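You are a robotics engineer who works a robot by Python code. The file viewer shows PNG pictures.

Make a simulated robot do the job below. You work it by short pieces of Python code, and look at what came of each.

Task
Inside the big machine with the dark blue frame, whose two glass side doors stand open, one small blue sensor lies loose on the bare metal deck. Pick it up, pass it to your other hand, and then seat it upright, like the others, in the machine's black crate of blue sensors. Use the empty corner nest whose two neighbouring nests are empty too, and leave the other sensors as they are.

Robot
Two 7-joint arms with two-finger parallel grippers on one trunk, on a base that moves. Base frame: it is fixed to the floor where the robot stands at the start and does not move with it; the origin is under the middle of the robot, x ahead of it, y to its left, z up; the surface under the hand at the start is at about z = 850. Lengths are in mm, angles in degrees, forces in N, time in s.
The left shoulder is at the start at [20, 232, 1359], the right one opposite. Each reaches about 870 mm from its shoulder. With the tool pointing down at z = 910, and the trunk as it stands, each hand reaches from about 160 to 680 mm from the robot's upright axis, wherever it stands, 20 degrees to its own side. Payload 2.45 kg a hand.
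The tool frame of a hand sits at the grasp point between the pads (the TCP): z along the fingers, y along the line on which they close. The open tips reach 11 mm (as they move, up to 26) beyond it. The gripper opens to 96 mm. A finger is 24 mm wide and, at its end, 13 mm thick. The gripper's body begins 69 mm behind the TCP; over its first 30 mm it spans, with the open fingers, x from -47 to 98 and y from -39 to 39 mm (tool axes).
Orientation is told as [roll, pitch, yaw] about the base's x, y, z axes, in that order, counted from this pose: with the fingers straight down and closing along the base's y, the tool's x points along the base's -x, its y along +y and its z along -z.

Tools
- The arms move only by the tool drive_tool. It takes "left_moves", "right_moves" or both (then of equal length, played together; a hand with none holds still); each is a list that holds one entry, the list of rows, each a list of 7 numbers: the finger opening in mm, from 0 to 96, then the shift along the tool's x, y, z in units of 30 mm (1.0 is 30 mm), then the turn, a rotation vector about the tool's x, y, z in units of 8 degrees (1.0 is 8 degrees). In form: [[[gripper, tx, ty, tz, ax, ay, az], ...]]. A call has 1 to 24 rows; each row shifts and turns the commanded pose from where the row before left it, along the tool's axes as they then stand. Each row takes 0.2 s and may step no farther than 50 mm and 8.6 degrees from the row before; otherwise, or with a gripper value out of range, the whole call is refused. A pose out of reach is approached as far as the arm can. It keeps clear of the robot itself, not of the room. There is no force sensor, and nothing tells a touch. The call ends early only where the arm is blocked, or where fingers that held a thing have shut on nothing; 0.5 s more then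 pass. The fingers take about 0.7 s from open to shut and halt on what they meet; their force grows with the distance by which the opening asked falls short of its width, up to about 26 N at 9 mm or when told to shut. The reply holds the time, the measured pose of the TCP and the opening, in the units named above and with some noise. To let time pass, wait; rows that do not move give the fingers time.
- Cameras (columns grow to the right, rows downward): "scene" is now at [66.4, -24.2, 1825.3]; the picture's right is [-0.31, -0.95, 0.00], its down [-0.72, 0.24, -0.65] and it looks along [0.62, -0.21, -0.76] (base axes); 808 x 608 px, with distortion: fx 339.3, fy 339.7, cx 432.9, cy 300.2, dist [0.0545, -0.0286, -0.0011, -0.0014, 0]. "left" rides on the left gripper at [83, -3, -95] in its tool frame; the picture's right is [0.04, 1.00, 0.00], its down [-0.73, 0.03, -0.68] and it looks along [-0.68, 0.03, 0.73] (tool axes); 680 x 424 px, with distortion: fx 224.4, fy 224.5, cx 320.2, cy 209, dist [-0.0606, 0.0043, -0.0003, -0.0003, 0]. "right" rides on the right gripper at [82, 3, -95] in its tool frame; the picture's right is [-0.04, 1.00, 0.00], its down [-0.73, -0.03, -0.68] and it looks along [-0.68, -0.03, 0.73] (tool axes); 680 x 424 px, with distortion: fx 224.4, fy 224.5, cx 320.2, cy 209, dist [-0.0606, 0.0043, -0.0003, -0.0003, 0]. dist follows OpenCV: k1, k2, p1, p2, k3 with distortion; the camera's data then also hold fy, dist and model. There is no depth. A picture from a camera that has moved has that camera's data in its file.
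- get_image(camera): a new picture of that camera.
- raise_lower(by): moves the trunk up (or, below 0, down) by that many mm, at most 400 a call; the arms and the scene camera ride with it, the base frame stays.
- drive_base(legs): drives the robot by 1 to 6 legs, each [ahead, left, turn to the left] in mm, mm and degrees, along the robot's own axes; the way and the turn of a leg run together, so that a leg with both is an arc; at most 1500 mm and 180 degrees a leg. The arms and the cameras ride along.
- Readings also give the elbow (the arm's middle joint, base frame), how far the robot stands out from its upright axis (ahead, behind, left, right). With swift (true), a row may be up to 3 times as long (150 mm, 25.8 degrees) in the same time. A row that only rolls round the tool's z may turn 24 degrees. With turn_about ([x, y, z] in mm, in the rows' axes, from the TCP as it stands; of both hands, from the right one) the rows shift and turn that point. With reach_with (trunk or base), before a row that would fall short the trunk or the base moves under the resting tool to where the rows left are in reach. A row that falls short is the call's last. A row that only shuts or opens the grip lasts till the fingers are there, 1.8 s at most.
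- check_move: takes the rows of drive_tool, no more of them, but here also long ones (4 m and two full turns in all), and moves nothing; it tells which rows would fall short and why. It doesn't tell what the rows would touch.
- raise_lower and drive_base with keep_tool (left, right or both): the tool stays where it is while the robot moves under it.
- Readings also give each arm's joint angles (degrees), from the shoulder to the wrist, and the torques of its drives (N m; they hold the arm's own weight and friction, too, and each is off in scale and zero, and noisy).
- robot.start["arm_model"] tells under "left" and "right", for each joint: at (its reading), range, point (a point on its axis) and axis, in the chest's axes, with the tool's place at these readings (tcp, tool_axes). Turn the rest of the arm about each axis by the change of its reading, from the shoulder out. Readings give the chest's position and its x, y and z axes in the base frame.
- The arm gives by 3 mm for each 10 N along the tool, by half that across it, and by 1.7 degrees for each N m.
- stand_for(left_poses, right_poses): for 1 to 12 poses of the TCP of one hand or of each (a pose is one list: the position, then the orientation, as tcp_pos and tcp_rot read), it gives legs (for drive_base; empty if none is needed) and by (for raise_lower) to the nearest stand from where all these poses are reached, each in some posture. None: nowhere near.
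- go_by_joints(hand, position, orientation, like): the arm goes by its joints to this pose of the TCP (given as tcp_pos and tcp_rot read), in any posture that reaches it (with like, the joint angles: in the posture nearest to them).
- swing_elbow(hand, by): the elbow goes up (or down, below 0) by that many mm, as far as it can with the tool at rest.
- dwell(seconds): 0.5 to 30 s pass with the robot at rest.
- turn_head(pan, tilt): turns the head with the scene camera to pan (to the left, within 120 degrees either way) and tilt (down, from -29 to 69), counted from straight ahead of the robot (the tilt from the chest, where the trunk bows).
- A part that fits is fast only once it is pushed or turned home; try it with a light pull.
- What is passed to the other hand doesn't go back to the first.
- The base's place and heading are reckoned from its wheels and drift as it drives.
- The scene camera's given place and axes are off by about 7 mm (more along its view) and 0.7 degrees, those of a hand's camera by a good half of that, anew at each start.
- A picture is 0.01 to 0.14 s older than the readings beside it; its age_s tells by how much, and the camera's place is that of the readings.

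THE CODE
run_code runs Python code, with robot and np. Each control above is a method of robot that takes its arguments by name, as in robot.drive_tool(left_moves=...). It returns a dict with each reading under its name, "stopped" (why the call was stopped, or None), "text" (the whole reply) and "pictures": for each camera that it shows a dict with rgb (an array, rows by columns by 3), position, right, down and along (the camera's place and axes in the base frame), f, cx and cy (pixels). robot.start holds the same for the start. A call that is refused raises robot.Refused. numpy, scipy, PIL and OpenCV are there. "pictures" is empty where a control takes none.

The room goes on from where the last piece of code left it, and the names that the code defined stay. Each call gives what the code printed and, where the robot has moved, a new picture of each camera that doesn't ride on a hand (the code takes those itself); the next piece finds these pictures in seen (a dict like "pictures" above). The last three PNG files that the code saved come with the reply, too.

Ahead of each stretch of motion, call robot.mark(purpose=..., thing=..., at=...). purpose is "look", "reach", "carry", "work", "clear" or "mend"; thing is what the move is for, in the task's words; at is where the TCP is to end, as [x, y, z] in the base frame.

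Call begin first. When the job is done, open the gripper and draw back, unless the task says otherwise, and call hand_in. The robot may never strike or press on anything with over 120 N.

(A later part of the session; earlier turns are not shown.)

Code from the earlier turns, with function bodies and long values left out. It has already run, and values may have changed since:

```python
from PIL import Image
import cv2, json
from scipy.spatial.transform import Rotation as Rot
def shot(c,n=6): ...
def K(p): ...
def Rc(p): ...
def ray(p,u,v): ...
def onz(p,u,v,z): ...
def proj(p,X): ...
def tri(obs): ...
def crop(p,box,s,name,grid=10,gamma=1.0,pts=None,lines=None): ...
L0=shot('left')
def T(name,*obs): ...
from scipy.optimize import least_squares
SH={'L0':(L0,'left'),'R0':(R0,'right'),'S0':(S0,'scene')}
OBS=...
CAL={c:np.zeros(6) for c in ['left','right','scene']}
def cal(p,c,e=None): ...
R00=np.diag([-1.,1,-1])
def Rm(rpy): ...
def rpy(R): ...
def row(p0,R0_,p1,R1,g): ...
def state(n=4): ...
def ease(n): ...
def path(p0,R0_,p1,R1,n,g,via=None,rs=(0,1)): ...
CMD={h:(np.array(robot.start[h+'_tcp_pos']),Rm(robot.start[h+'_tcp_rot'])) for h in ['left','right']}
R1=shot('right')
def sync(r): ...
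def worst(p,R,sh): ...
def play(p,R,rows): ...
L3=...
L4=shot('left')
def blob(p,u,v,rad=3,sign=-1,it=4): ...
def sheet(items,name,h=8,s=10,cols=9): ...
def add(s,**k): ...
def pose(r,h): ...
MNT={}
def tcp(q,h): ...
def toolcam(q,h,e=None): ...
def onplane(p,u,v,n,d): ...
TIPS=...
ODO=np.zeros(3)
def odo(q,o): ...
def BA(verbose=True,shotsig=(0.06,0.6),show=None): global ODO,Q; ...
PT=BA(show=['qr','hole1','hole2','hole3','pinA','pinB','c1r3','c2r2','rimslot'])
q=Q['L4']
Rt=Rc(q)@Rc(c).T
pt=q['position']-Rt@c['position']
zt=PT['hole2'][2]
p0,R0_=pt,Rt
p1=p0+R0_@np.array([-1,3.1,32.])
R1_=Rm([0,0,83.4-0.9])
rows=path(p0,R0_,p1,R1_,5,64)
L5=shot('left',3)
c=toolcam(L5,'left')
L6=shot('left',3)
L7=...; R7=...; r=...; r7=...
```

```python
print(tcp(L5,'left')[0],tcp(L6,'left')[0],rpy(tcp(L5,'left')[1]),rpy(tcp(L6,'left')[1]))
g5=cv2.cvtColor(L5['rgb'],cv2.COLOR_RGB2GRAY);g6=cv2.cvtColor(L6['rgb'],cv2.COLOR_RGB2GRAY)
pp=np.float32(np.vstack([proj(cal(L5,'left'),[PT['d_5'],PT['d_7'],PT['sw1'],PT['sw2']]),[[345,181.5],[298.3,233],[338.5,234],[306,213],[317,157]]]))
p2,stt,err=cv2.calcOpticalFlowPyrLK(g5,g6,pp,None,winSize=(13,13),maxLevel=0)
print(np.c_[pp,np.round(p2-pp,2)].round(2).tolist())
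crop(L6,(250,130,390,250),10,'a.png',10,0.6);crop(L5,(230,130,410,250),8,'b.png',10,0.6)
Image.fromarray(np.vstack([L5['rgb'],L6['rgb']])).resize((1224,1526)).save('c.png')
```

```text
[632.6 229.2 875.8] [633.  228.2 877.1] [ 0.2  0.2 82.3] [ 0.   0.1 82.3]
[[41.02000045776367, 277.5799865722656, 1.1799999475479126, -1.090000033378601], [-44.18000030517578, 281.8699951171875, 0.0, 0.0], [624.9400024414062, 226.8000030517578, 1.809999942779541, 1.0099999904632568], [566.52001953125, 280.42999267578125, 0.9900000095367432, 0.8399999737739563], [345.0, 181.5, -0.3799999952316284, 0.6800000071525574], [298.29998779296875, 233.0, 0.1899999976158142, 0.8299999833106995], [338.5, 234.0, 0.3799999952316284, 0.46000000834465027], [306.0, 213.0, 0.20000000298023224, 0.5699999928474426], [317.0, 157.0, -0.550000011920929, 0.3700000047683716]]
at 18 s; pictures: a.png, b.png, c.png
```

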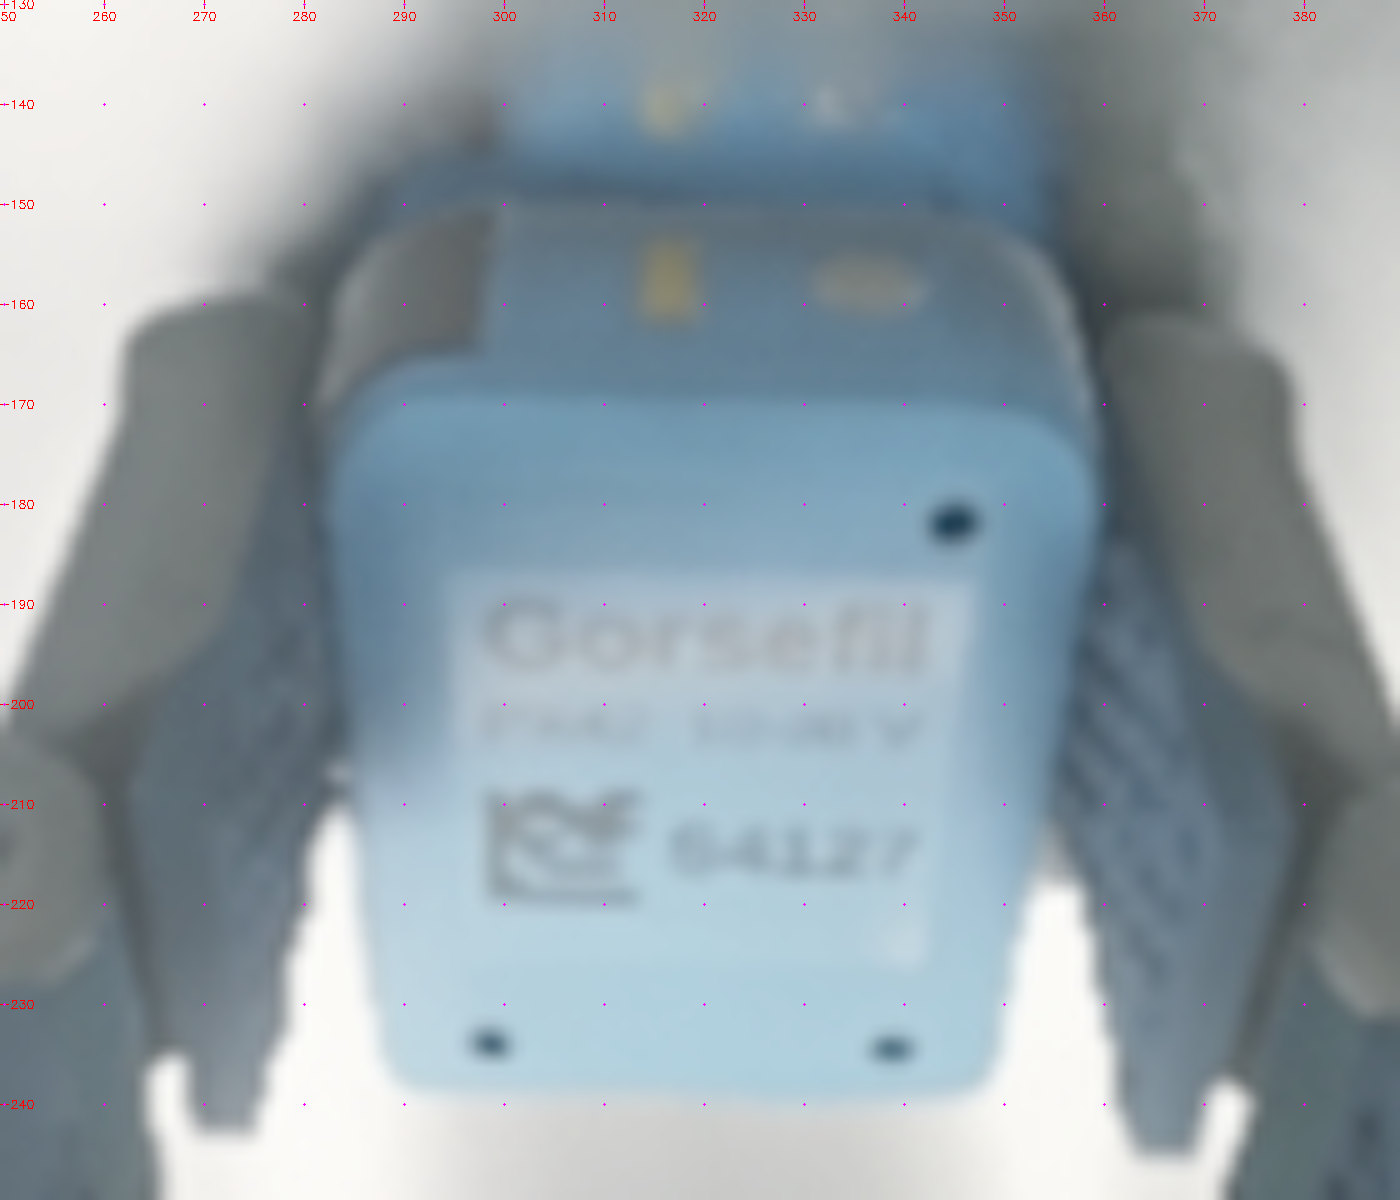

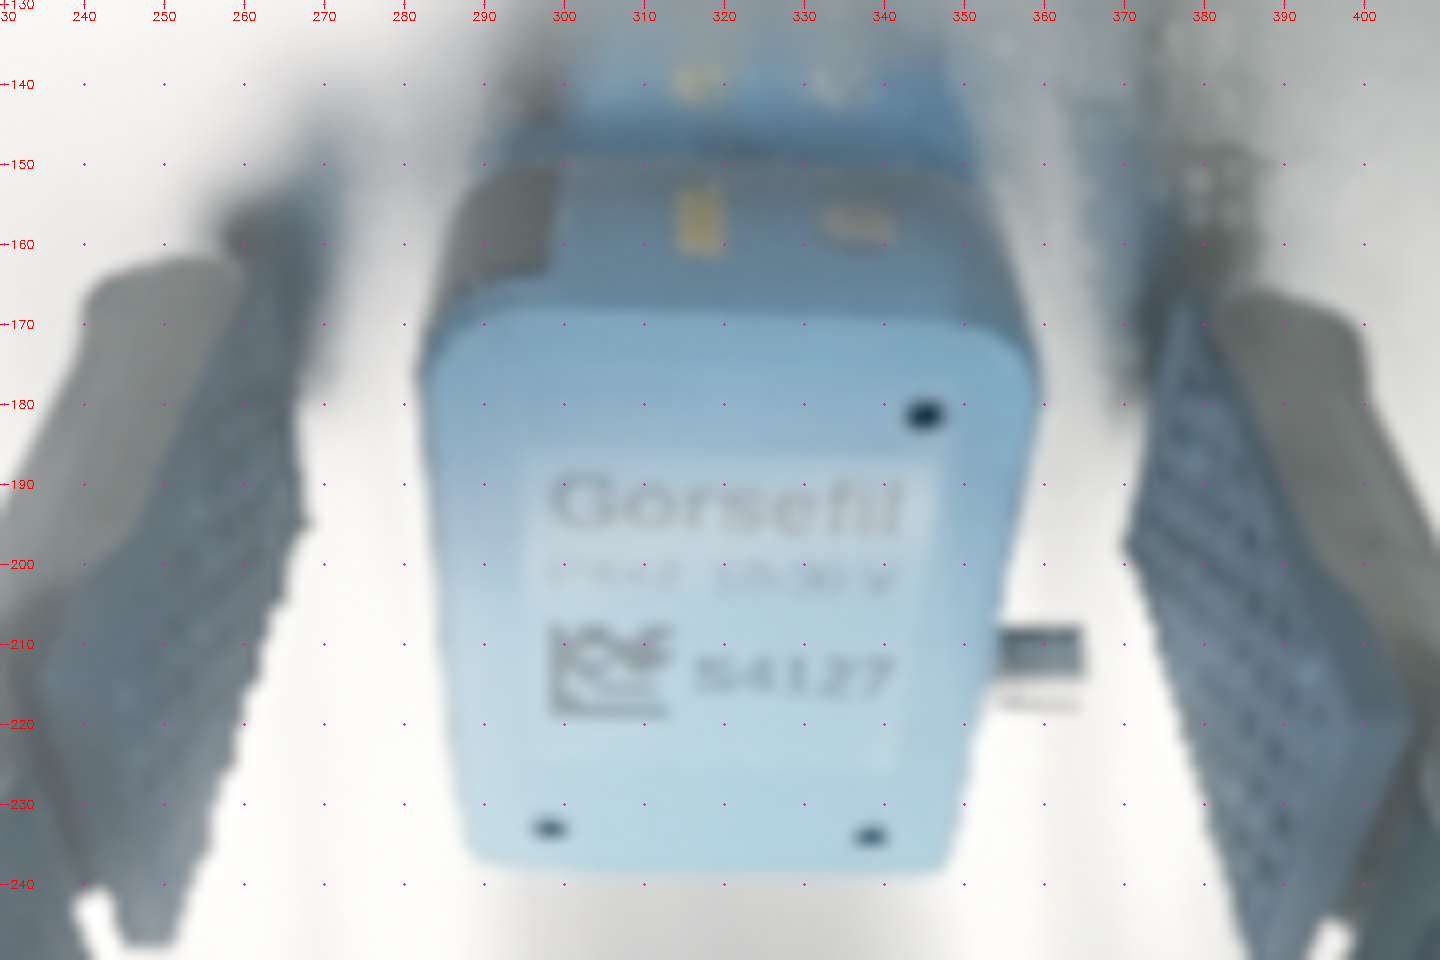

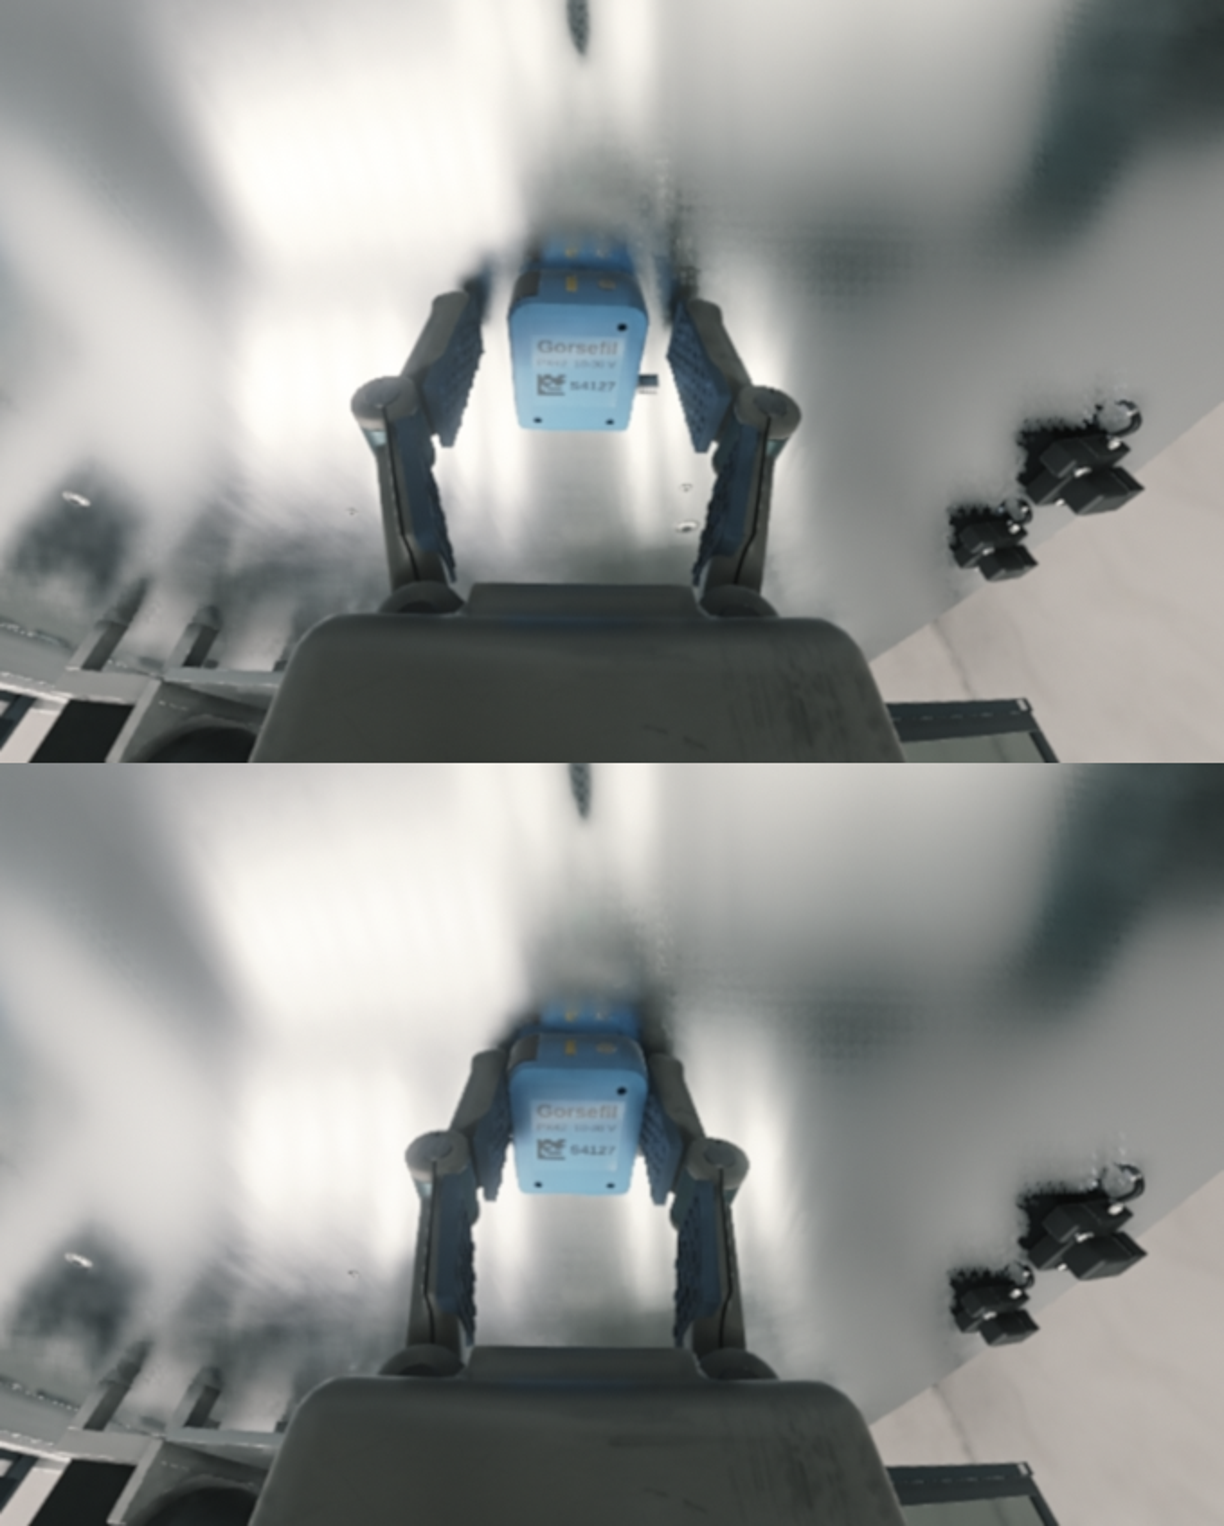

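```python
q=cal(L7,'left')
h2=onz(q,*blob(L7,331,142.4),871);h3=onz(q,*blob(L7,306.4,147.2),871)
e1=onz(q,300,142.4,871);e2=onz(q,336,135.3,871)
print(h2,h3,np.linalg.norm(h2-h3),np.degrees(np.arctan2(*(h3-h2)[[1,0]])),np.degrees(np.arctan2(*(e1-e2)[[1,0]])))
crop(R7,(220,72,266,114),20,'a.png',5)
def ortho(q,z,xr,yr,s=6,gamma=.55):
    xs=np.arange(xr[1],xr[0],-1/s);ys=np.arange(yr[1],yr[0],-1/s)
    Y,X=np.meshgrid(ys,xs);uv=proj(q,np.c_[X.ravel(),Y.ravel(),np.full(X.size,z)]).astype(np.float32).reshape(*X.shape,2)
    a=cv2.remap(q['rgb'],uv[...,0],uv[...,1],cv2.INTER_CUBIC).astype(float)
    a=np.ascontiguousarray((255*np.clip(a/150,0,1)**0.8).astype(np.uint8))
    for x in range(-(-xr[0]//10)*10,xr[1],10):
        cv2.putText(a,str(x),(0,int((xr[1]-x)*s)+4),0,.35,(255,0,0),1)
        for y in range(-(-yr[0]//10)*10,yr[1],10): cv2.circle(a,(int((yr[1]-y)*s),int((xr[1]-x)*s)),1,(255,0,255),-1)
    for y in range(-(-yr[0]//10)*10,yr[1],10): cv2.putText(a,str(y),(int((yr[1]-y)*s)-16,10),0,.35,(255,0,0),1)
    return a
ims=[ortho(v,1011,(570,670),(-210,-75),5) for v in [Q['R0'],odo(cal(R1,'right'),ODO),Q['S4'],Q['R3'],cal(R7,'right'),Q['L0']]]
Image.fromarray(np.vstack([np.hstack(ims[i:i+2]) for i in (0,2,4)])).save('b.png')
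ims=[ortho(v,1058,(530,700),(-210,-50),4) for v in [Q['R0'],Q['R3']]]
Image.fromarray(np.hstack(ims)).save('c.png')
```

```text
[626.  255.6 871. ] [651.6 258.4 871. ] 25.741781512774825 6.124566164948922 6.3157750579174206
at 18 s; pictures: a.png, b.png, c.png
```

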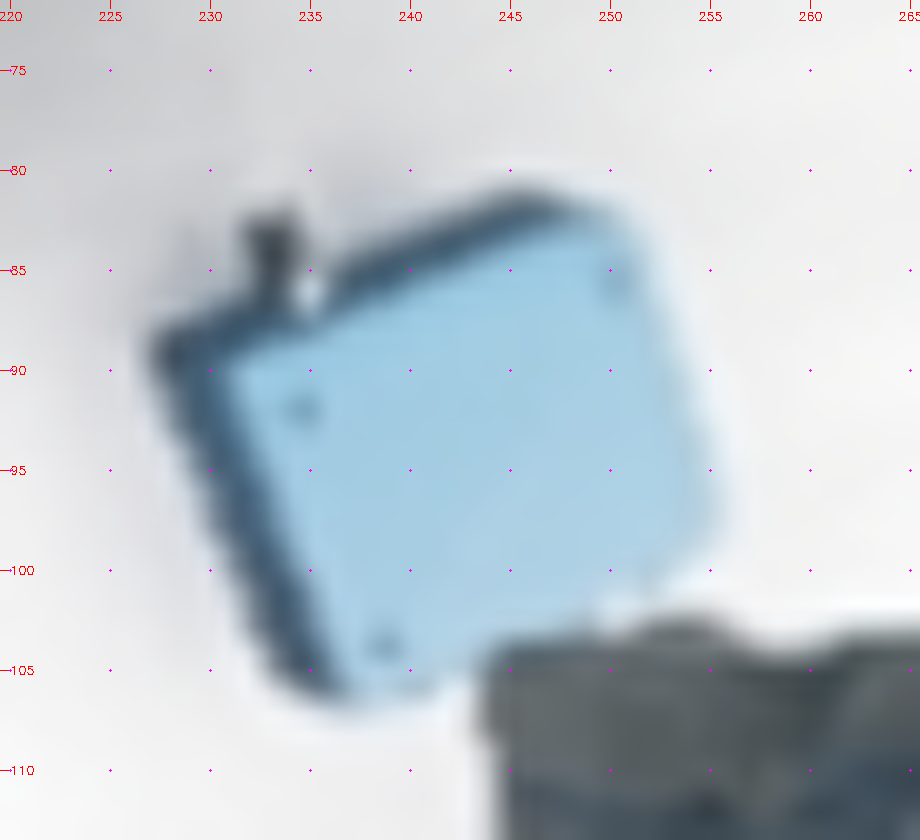

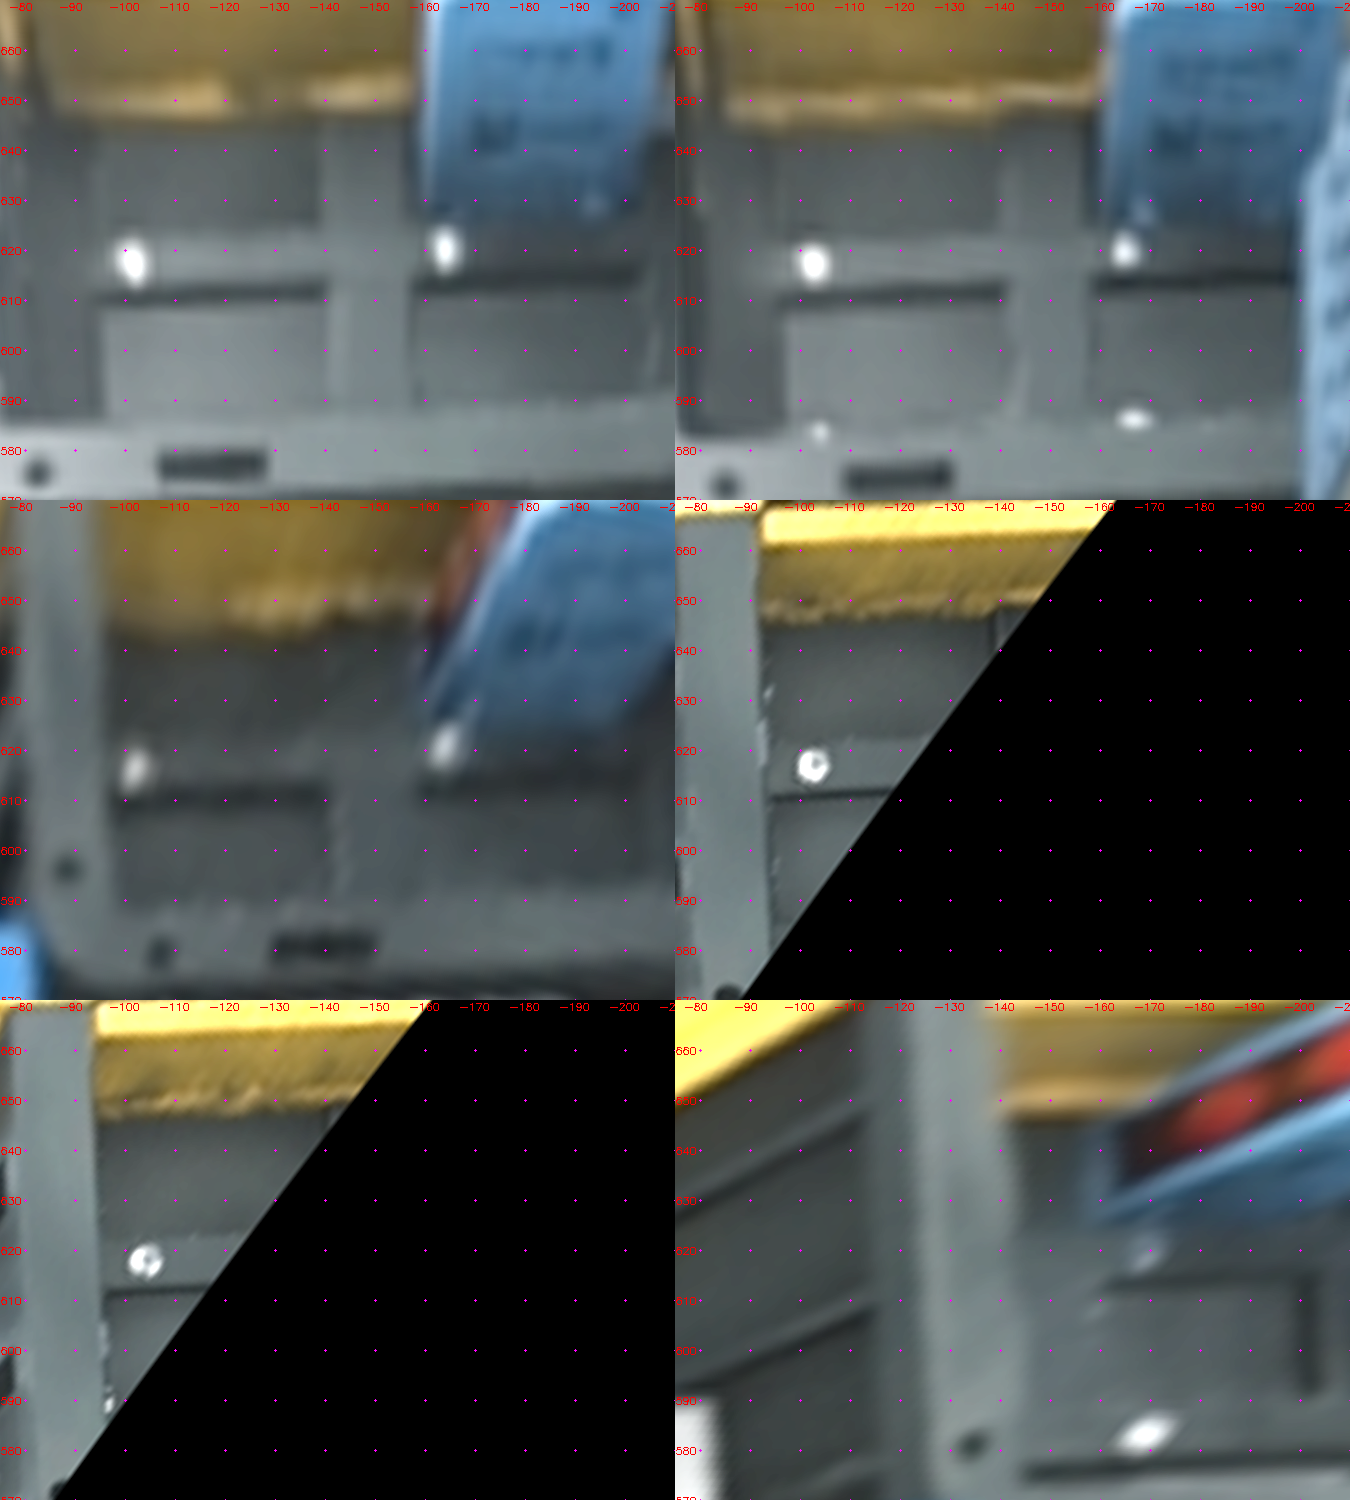

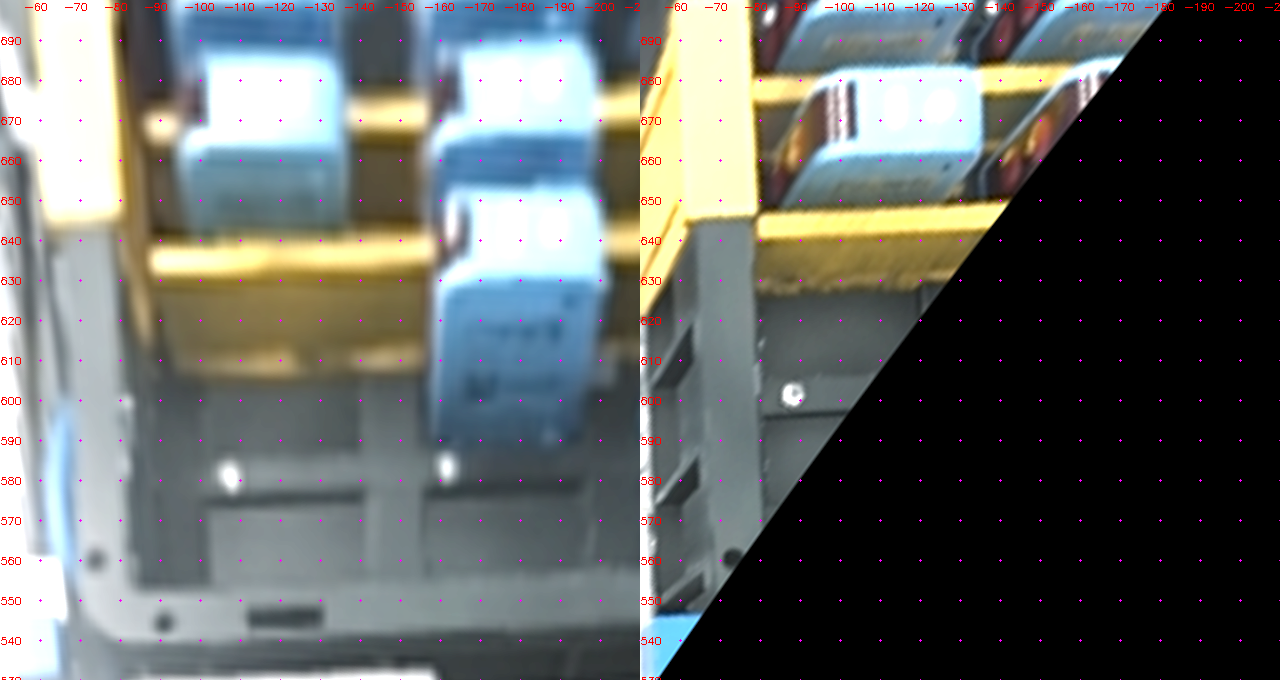

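```python
sync(r7)
U=np.array([np.cos(np.radians(96.2)),np.sin(np.radians(96.2)),0]);g=(h2+h3)/2+27.6*U;print(g)
robot.mark(purpose='mend',thing='blue sensor that slipped back onto the deck',at=[g[0],g[1],878])
r=robot.drive_tool(left_moves=[path(*CMD['left'],[g[0],g[1],1000],Rm([0,0,96.2]),5,66)]);print(r['left_tcp_pos'],r['stopped'])
r=robot.raise_lower(by=-90);print(r['text'])
L8=shot('left');R8=shot('right');r8=r
crop(L8,(220,90,430,260),6,'a.png',10);crop(R8,(200,50,340,160),8,'b.png',10)
```

```text
[635.9 284.4 871. ]
[634.6, 286.0, 998.9] None
time: 21.5
left_tcp_pos: [635.8, 285.8, 908.4]
left_tcp_rot: [-0.1, 0.0, 96.0]
left_finger_gap: 65.6
left_joint angles: [79.9, 14.5, -91.3, 46.6, -95.2, 79.4, -51.3]
left_joint torques: [17.99, -0.44, 3.81, -1.75, 0.27, 0.07, 0.09]
left_elbow: [350.2, 429.9, 1178.8]
right_tcp_pos: [573.7, 84.9, 1219.5]
right_tcp_rot: [44.9, 0.1, 0.0]
right_finger_gap: 49.7
right_joint angles: [73.2, 14.6, -28.0, 73.3, 83.9, -103.2, 49.5]
right_joint torques: [20.33, 0.61, 6.04, 4.76, 0.44, 0.77, -0.06]
right_elbow: [344.2, -167.1, 1170.9]
trunk travel left (down, up): [-411.0, 155.0]
robot x, y, heading: [-6.6, 141.7, -0.2]
stands out: [696.0, 281.0, 357.0, 380.0]
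chest position: [2.0, 140.6, 1243.6]
chest axes: [[0.9998, -0.0011, -0.02], [0.0011, 1.0, 0.0], [0.02, 0.0, 0.9998]]
head pan, tilt: [-13.9, 50.0]
at 21 s; pictures: scene, a.png, b.png
```

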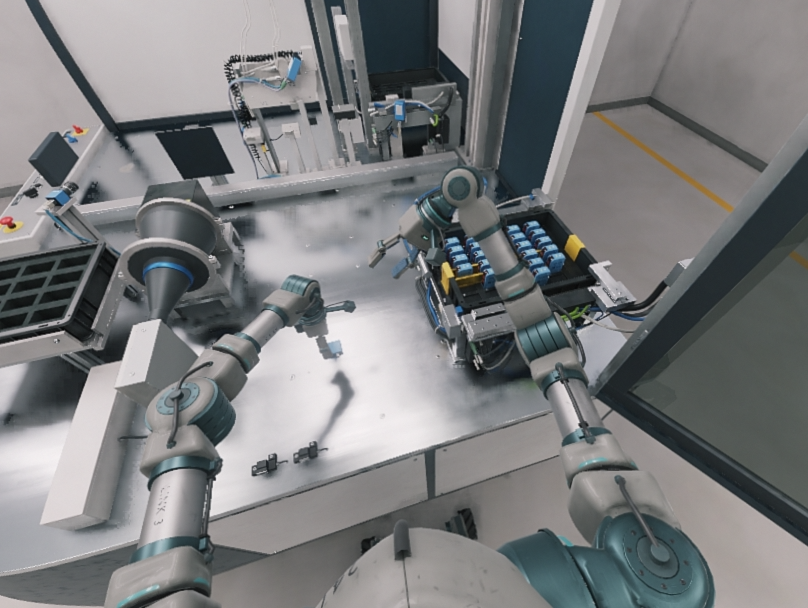

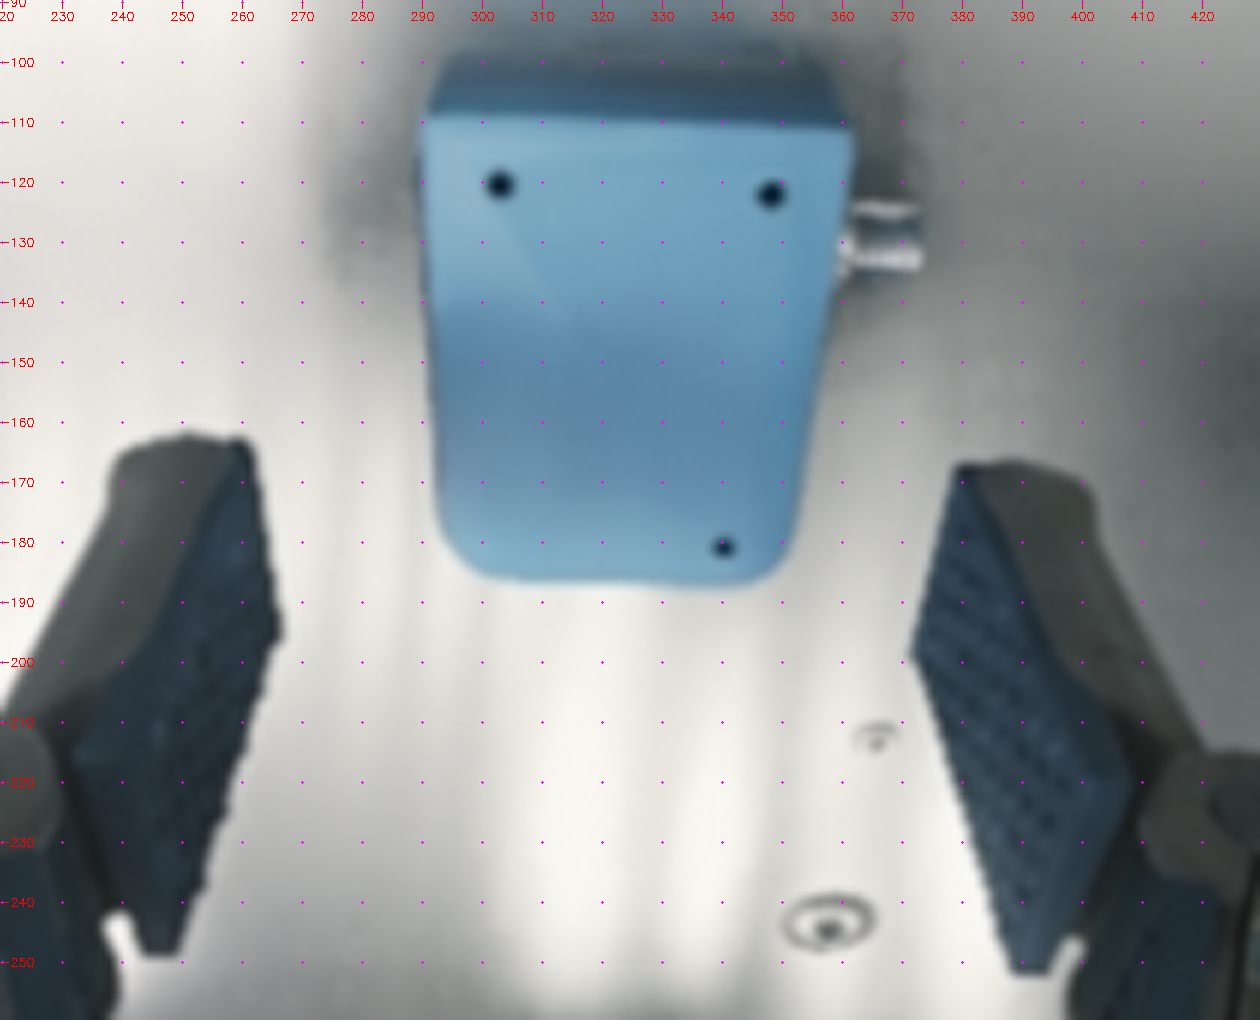

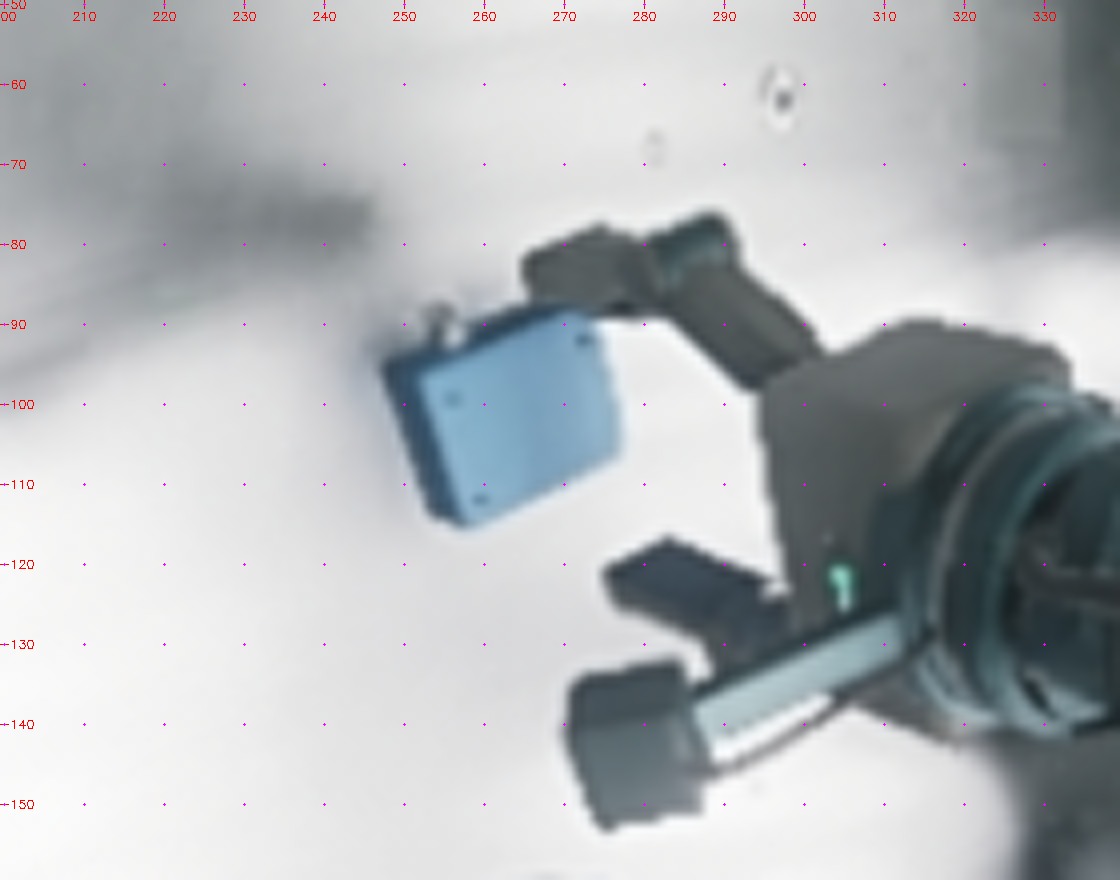

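```python
c=toolcam(L8,'left')
H=[blob(L8,*uv,4) for uv in [(340.3,180.8),(348.2,122),(303,120.5)]]
for z in (35,37,39):
    X=[onz(c,*uv,z) for uv in H];print(z,X,np.linalg.norm(X[0]-X[1]).round(2),np.linalg.norm(X[2]-X[1]).round(2))
print('model',np.linalg.norm(PT['hole1']-PT['hole2']),np.linalg.norm(PT['hole3']-PT['hole2']))
for uv in [(291,108.7),(361.5,111),(292.5,172),(353,174),(320,187)]: print(uv,onz(c,*uv,37.3))
for uv in [(372.5,123),(372.5,136),(360.5,136.5)]: print('plug',onz(c,*uv,48))
for i,uv in enumerate([(272.3,92),(256,99.2),(259.5,111.7)]): print(tri([(cal(L8,'left'),*H[i]),(cal(R8,'right'),*uv)]))
print('L5 led',onplane(c,316.8,157.3,[1,0,0],19.7),onplane(c,316.6,139.6,[1,0,0],19.7),'edges',onplane(c,320,168.3,[1,0,0],19.5),onplane(c,320,149,[1,0,0],19.5))
print(onz(c,345,181.5,5.5),onz(c,338.5,234,5.5),onz(c,298.3,233,5.5))
print(tcp(L8,'left')[0],proj(cal(L8,'left'),[PT['d_1'],PT['d_8']]))
```

```text
35 [array([-8.8, 13.9, 35. ]), array([31.2, 14.4, 35. ]), array([ 31.1, -10.7,  35. ])] 40.0 25.07
37 [array([-10.2,  14.1,  37. ]), array([30.4, 14.7, 37. ]), array([ 30.4, -10.8,  37. ])] 40.65 25.47
39 [array([-11.6,  14.4,  39. ]), array([29.7, 15. , 39. ]), array([ 29.6, -10.9,  39. ])] 41.3 25.88
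model 41.09696429883468 25.90692036569473
(291, 108.7) [ 36.5 -17.2  37.3]
(361.5, 111) [36.8 21.4 37.3]
(292.5, 172) [ -4.5 -18.1  37.3]
(353, 174) [-4.5 22.2 37.3]
(320, 187) [-16.2   0.6  37.3]
plug [26.3 31.4 48. ]
plug [17.9 33.  48. ]
plug [17.2 25.3 48. ]
(array([618.8, 295.9, 870.6]), [array([ 0.3, -1.5]), array([ 0.5, -0. ])])
(array([622.7, 255.3, 870.1]), [array([-0.2, -1.4]), array([ 0.3, -0.2])])
(array([648.8, 259. , 867.5]), [array([-0.5, -1.6]), array([ 0.4, -0.3])])
L5 led [19.7 -2.4 15.1] [19.7 -2.8 35.8] edges [19.5 -0.8  5. ] [19.5 -0.8 24.7]
[11.8 12.3  5.5] [-28.9  12.8   5.5] [-28.9 -12.7   5.5]
[634.3 286.8 910.1] [[357.6 242.5]
 [365.1 211.1]]
at 21 s; pictures: none, as the robot has not moved
```

```python
p0,R0_=tcp(L8,'left')
p1=p0+R0_@np.array([1.7,2.0,28.6]);R1_=R0_@Rot.from_euler('z',0.4,degrees=True).as_matrix()
robot.mark(purpose='reach',thing='loose blue sensor',at=p1.tolist())
r=robot.drive_tool(left_moves=[path(p0,R0_,p1,R1_,5,62)+[[62,0,0,0,0,0,0]]+[[0,0,0,0,0,0,0]]*4]);print(r['time'],r['left_finger_gap'],r['left_tcp_pos'],r['stopped'])
L9=shot('left',3);crop(L9,(220,100,430,270),5,'a.png',10)
robot.mark(purpose='carry',thing='blue sensor',at=(p1+[0,0,25]).tolist())
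r=robot.drive_tool(left_moves=[path(p1,R1_,p1+[0,0,25],R1_,5,0)]);print(r['text'])
L10=shot('left',3);crop(L10,(220,100,430,270),5,'b.png',10);r10=r
```

```text
24.7 41.9 [633.9, 283.9, 881.0] None
time: 26.1
left_tcp_pos: [634.1, 283.3, 905.3]
left_tcp_rot: [0.1, 0.0, 96.0]
left_finger_gap: 41.9
left_joint angles: [79.6, 14.0, -91.3, 45.9, -95.2, 79.3, -51.4]
left_joint torques: [18.82, -0.2, 4.03, -1.75, 0.3, 0.24, 0.09]
left_elbow: [348.4, 426.6, 1173.5]
right_tcp_pos: [574.9, 84.8, 1217.4]
right_tcp_rot: [44.9, 0.1, 0.0]
right_finger_gap: 49.7
right_joint angles: [73.2, 14.6, -28.1, 73.2, 83.9, -103.2, 49.4]
right_joint torques: [21.13, 0.23, 6.19, 5.1, 0.5, 0.6, -0.01]
right_elbow: [344.2, -167.1, 1170.9]
left joints allow a turn about the tool's z of: [120.0, -220.0]
trunk travel left (down, up): [-411.0, 155.0]
robot x, y, heading: [-6.7, 141.6, -0.2]
stands out: [693.0, 281.0, 354.0, 380.0]
chest position: [2.4, 140.4, 1243.5]
chest axes: [[0.9998, -0.0011, -0.0205], [0.0011, 1.0, 0.0002], [0.0205, -0.0002, 0.9998]]
head pan, tilt: [-13.9, 50.0]
at 26 s; pictures: scene, a.png, b.png
```

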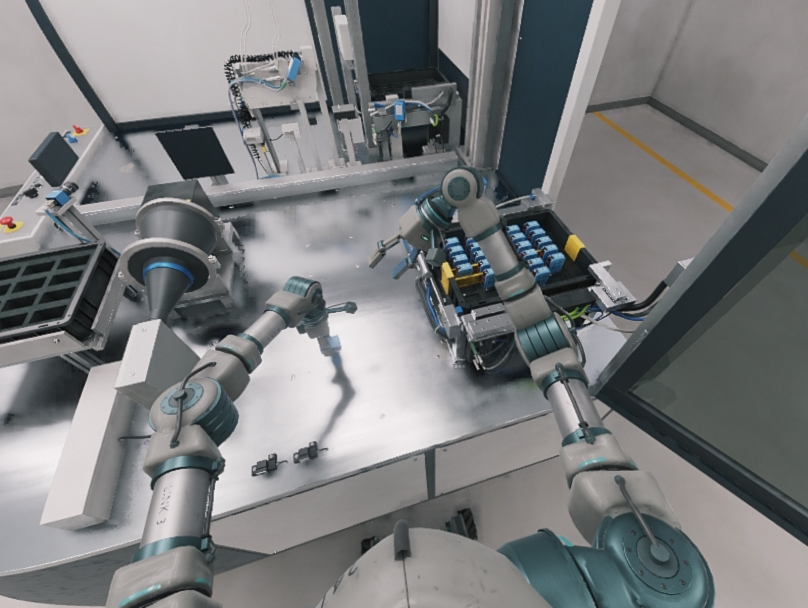

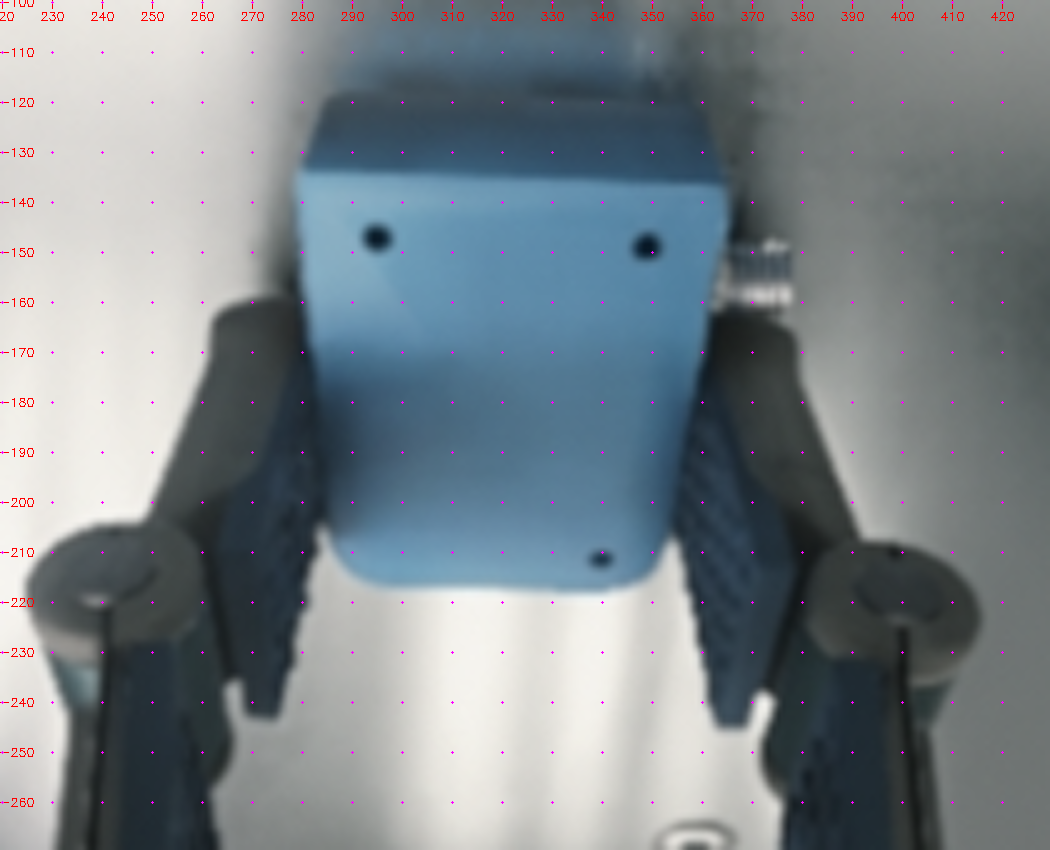

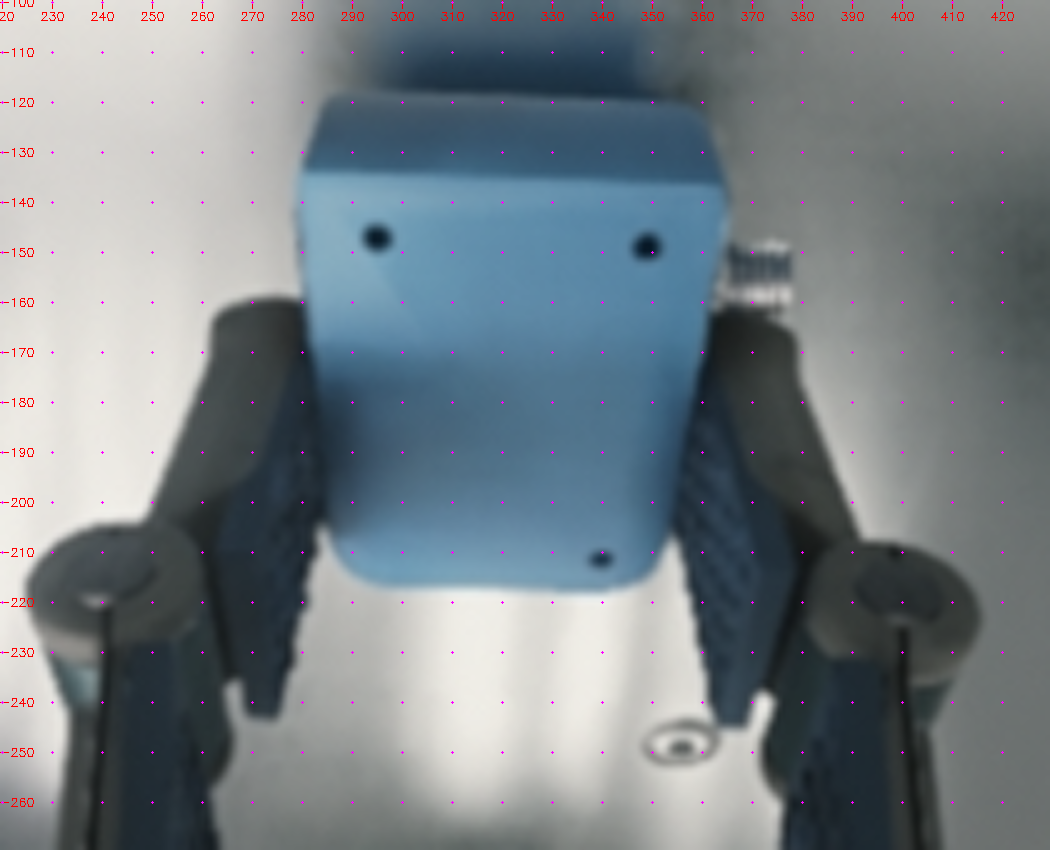

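```python
def Rx(a): return Rot.from_euler('x',a,degrees=True).as_matrix()
def Rz(a): return Rot.from_euler('z',a,degrees=True).as_matrix()
def rows_from(p,R,poses,g):
    rows=[]
    for i,(q,Rn) in enumerate(poses):
        rows.append(row(p,R,q,Rn,g[i] if hasattr(g,'__len__') else g)); p,R=np.array(q,float),Rn
    a=np.array(rows);print('max step',np.linalg.norm(a[:,1:4],axis=1).max()*30,np.linalg.norm(a[:,4:],axis=1).max()*8)
    return rows
pl,Rl=pose(r10,'left');pr,Rr=pose(r10,'right')
RLh=Rx(-45)@Rz(270)@R00
top=pr+70*Rr[:,2];pL=top+19*RLh[:,0]-20*RLh[:,2];print(pL,RLh.T)
w=np.r_[.35,.7,np.ones(20),.7,.35];ss=np.cumsum(w)/w.sum()
via=np.array([628,270,1080.])
poses=[((1-s)**2*pl+2*s*(1-s)*via+s*s*pL,Rx(-45*s**1.2)@Rz(96+174*s)@R00) for s in ss]
lm=rows_from(pl,Rl,poses,0)
c=robot.check_move(left_moves=[lm]);print(c['text'])
pg=pr+68*Rr[:,2];Rf=Rm([0,0,-87.5])
print(robot.check_move(right_moves=[[row(pr,Rr,pg,Rr,40),row(pg,Rr,[600,-118,1130],Rf,40),[40,0,0,70/30,0,0,0]]])['text'])
if 'short' not in c['text']:
    robot.mark(purpose='carry',thing='blue sensor, to the right hand',at=pL.tolist())
    r=robot.drive_tool(left_moves=[lm]);print(r['text'])
    L11=shot('left');R11=shot('right');r11=r
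    crop(L11,(180,90,460,330),5,'a.png',10);crop(R11,(210,60,430,240),6,'b.png',10,0.8)
```

```text
[ 574.8  161.8 1168.5] [[ 0.   0.7 -0.7]
 [ 1.  -0.   0. ]
 [ 0.  -0.7 -0.7]]
max step 15.392998059420176 8.232789769939902
every row is in reach
every row is in reach
time: 32.0
left_tcp_pos: [572.7, 161.7, 1167.8]
left_tcp_rot: [0.3, -45.1, -90.7]
left_finger_gap: 41.9
left_joint angles: [88.2, 28.1, -72.5, 75.5, -65.5, 71.9, 134.7]
left_joint torques: [16.93, 0.23, 6.31, -0.65, 0.82, -0.48, 0.11]
left_elbow: [331.2, 509.8, 1240.9]
right_tcp_pos: [574.9, 85.2, 1217.4]
right_tcp_rot: [44.8, 0.1, 0.0]
right_finger_gap: 49.7
right_joint angles: [73.2, 14.6, -28.1, 73.1, 83.9, -103.2, 49.4]
right_joint torques: [21.15, 0.14, 5.98, 4.54, 0.61, 0.68, 0.08]
right_elbow: [344.2, -167.1, 1170.9]
left joints allow a turn about the tool's z of: [310.0, -40.0]
trunk travel left (down, up): [-411.0, 155.0]
robot x, y, heading: [-6.7, 141.7, -0.2]
stands out: [635.0, 281.0, 447.0, 379.0]
chest position: [2.2, 140.7, 1243.5]
chest axes: [[0.9998, -0.0011, -0.0204], [0.0011, 1.0, -0.0001], [0.0204, 0.0001, 0.9998]]
head pan, tilt: [-13.9, 50.0]
at 32 s; pictures: scene, a.png, b.png
```

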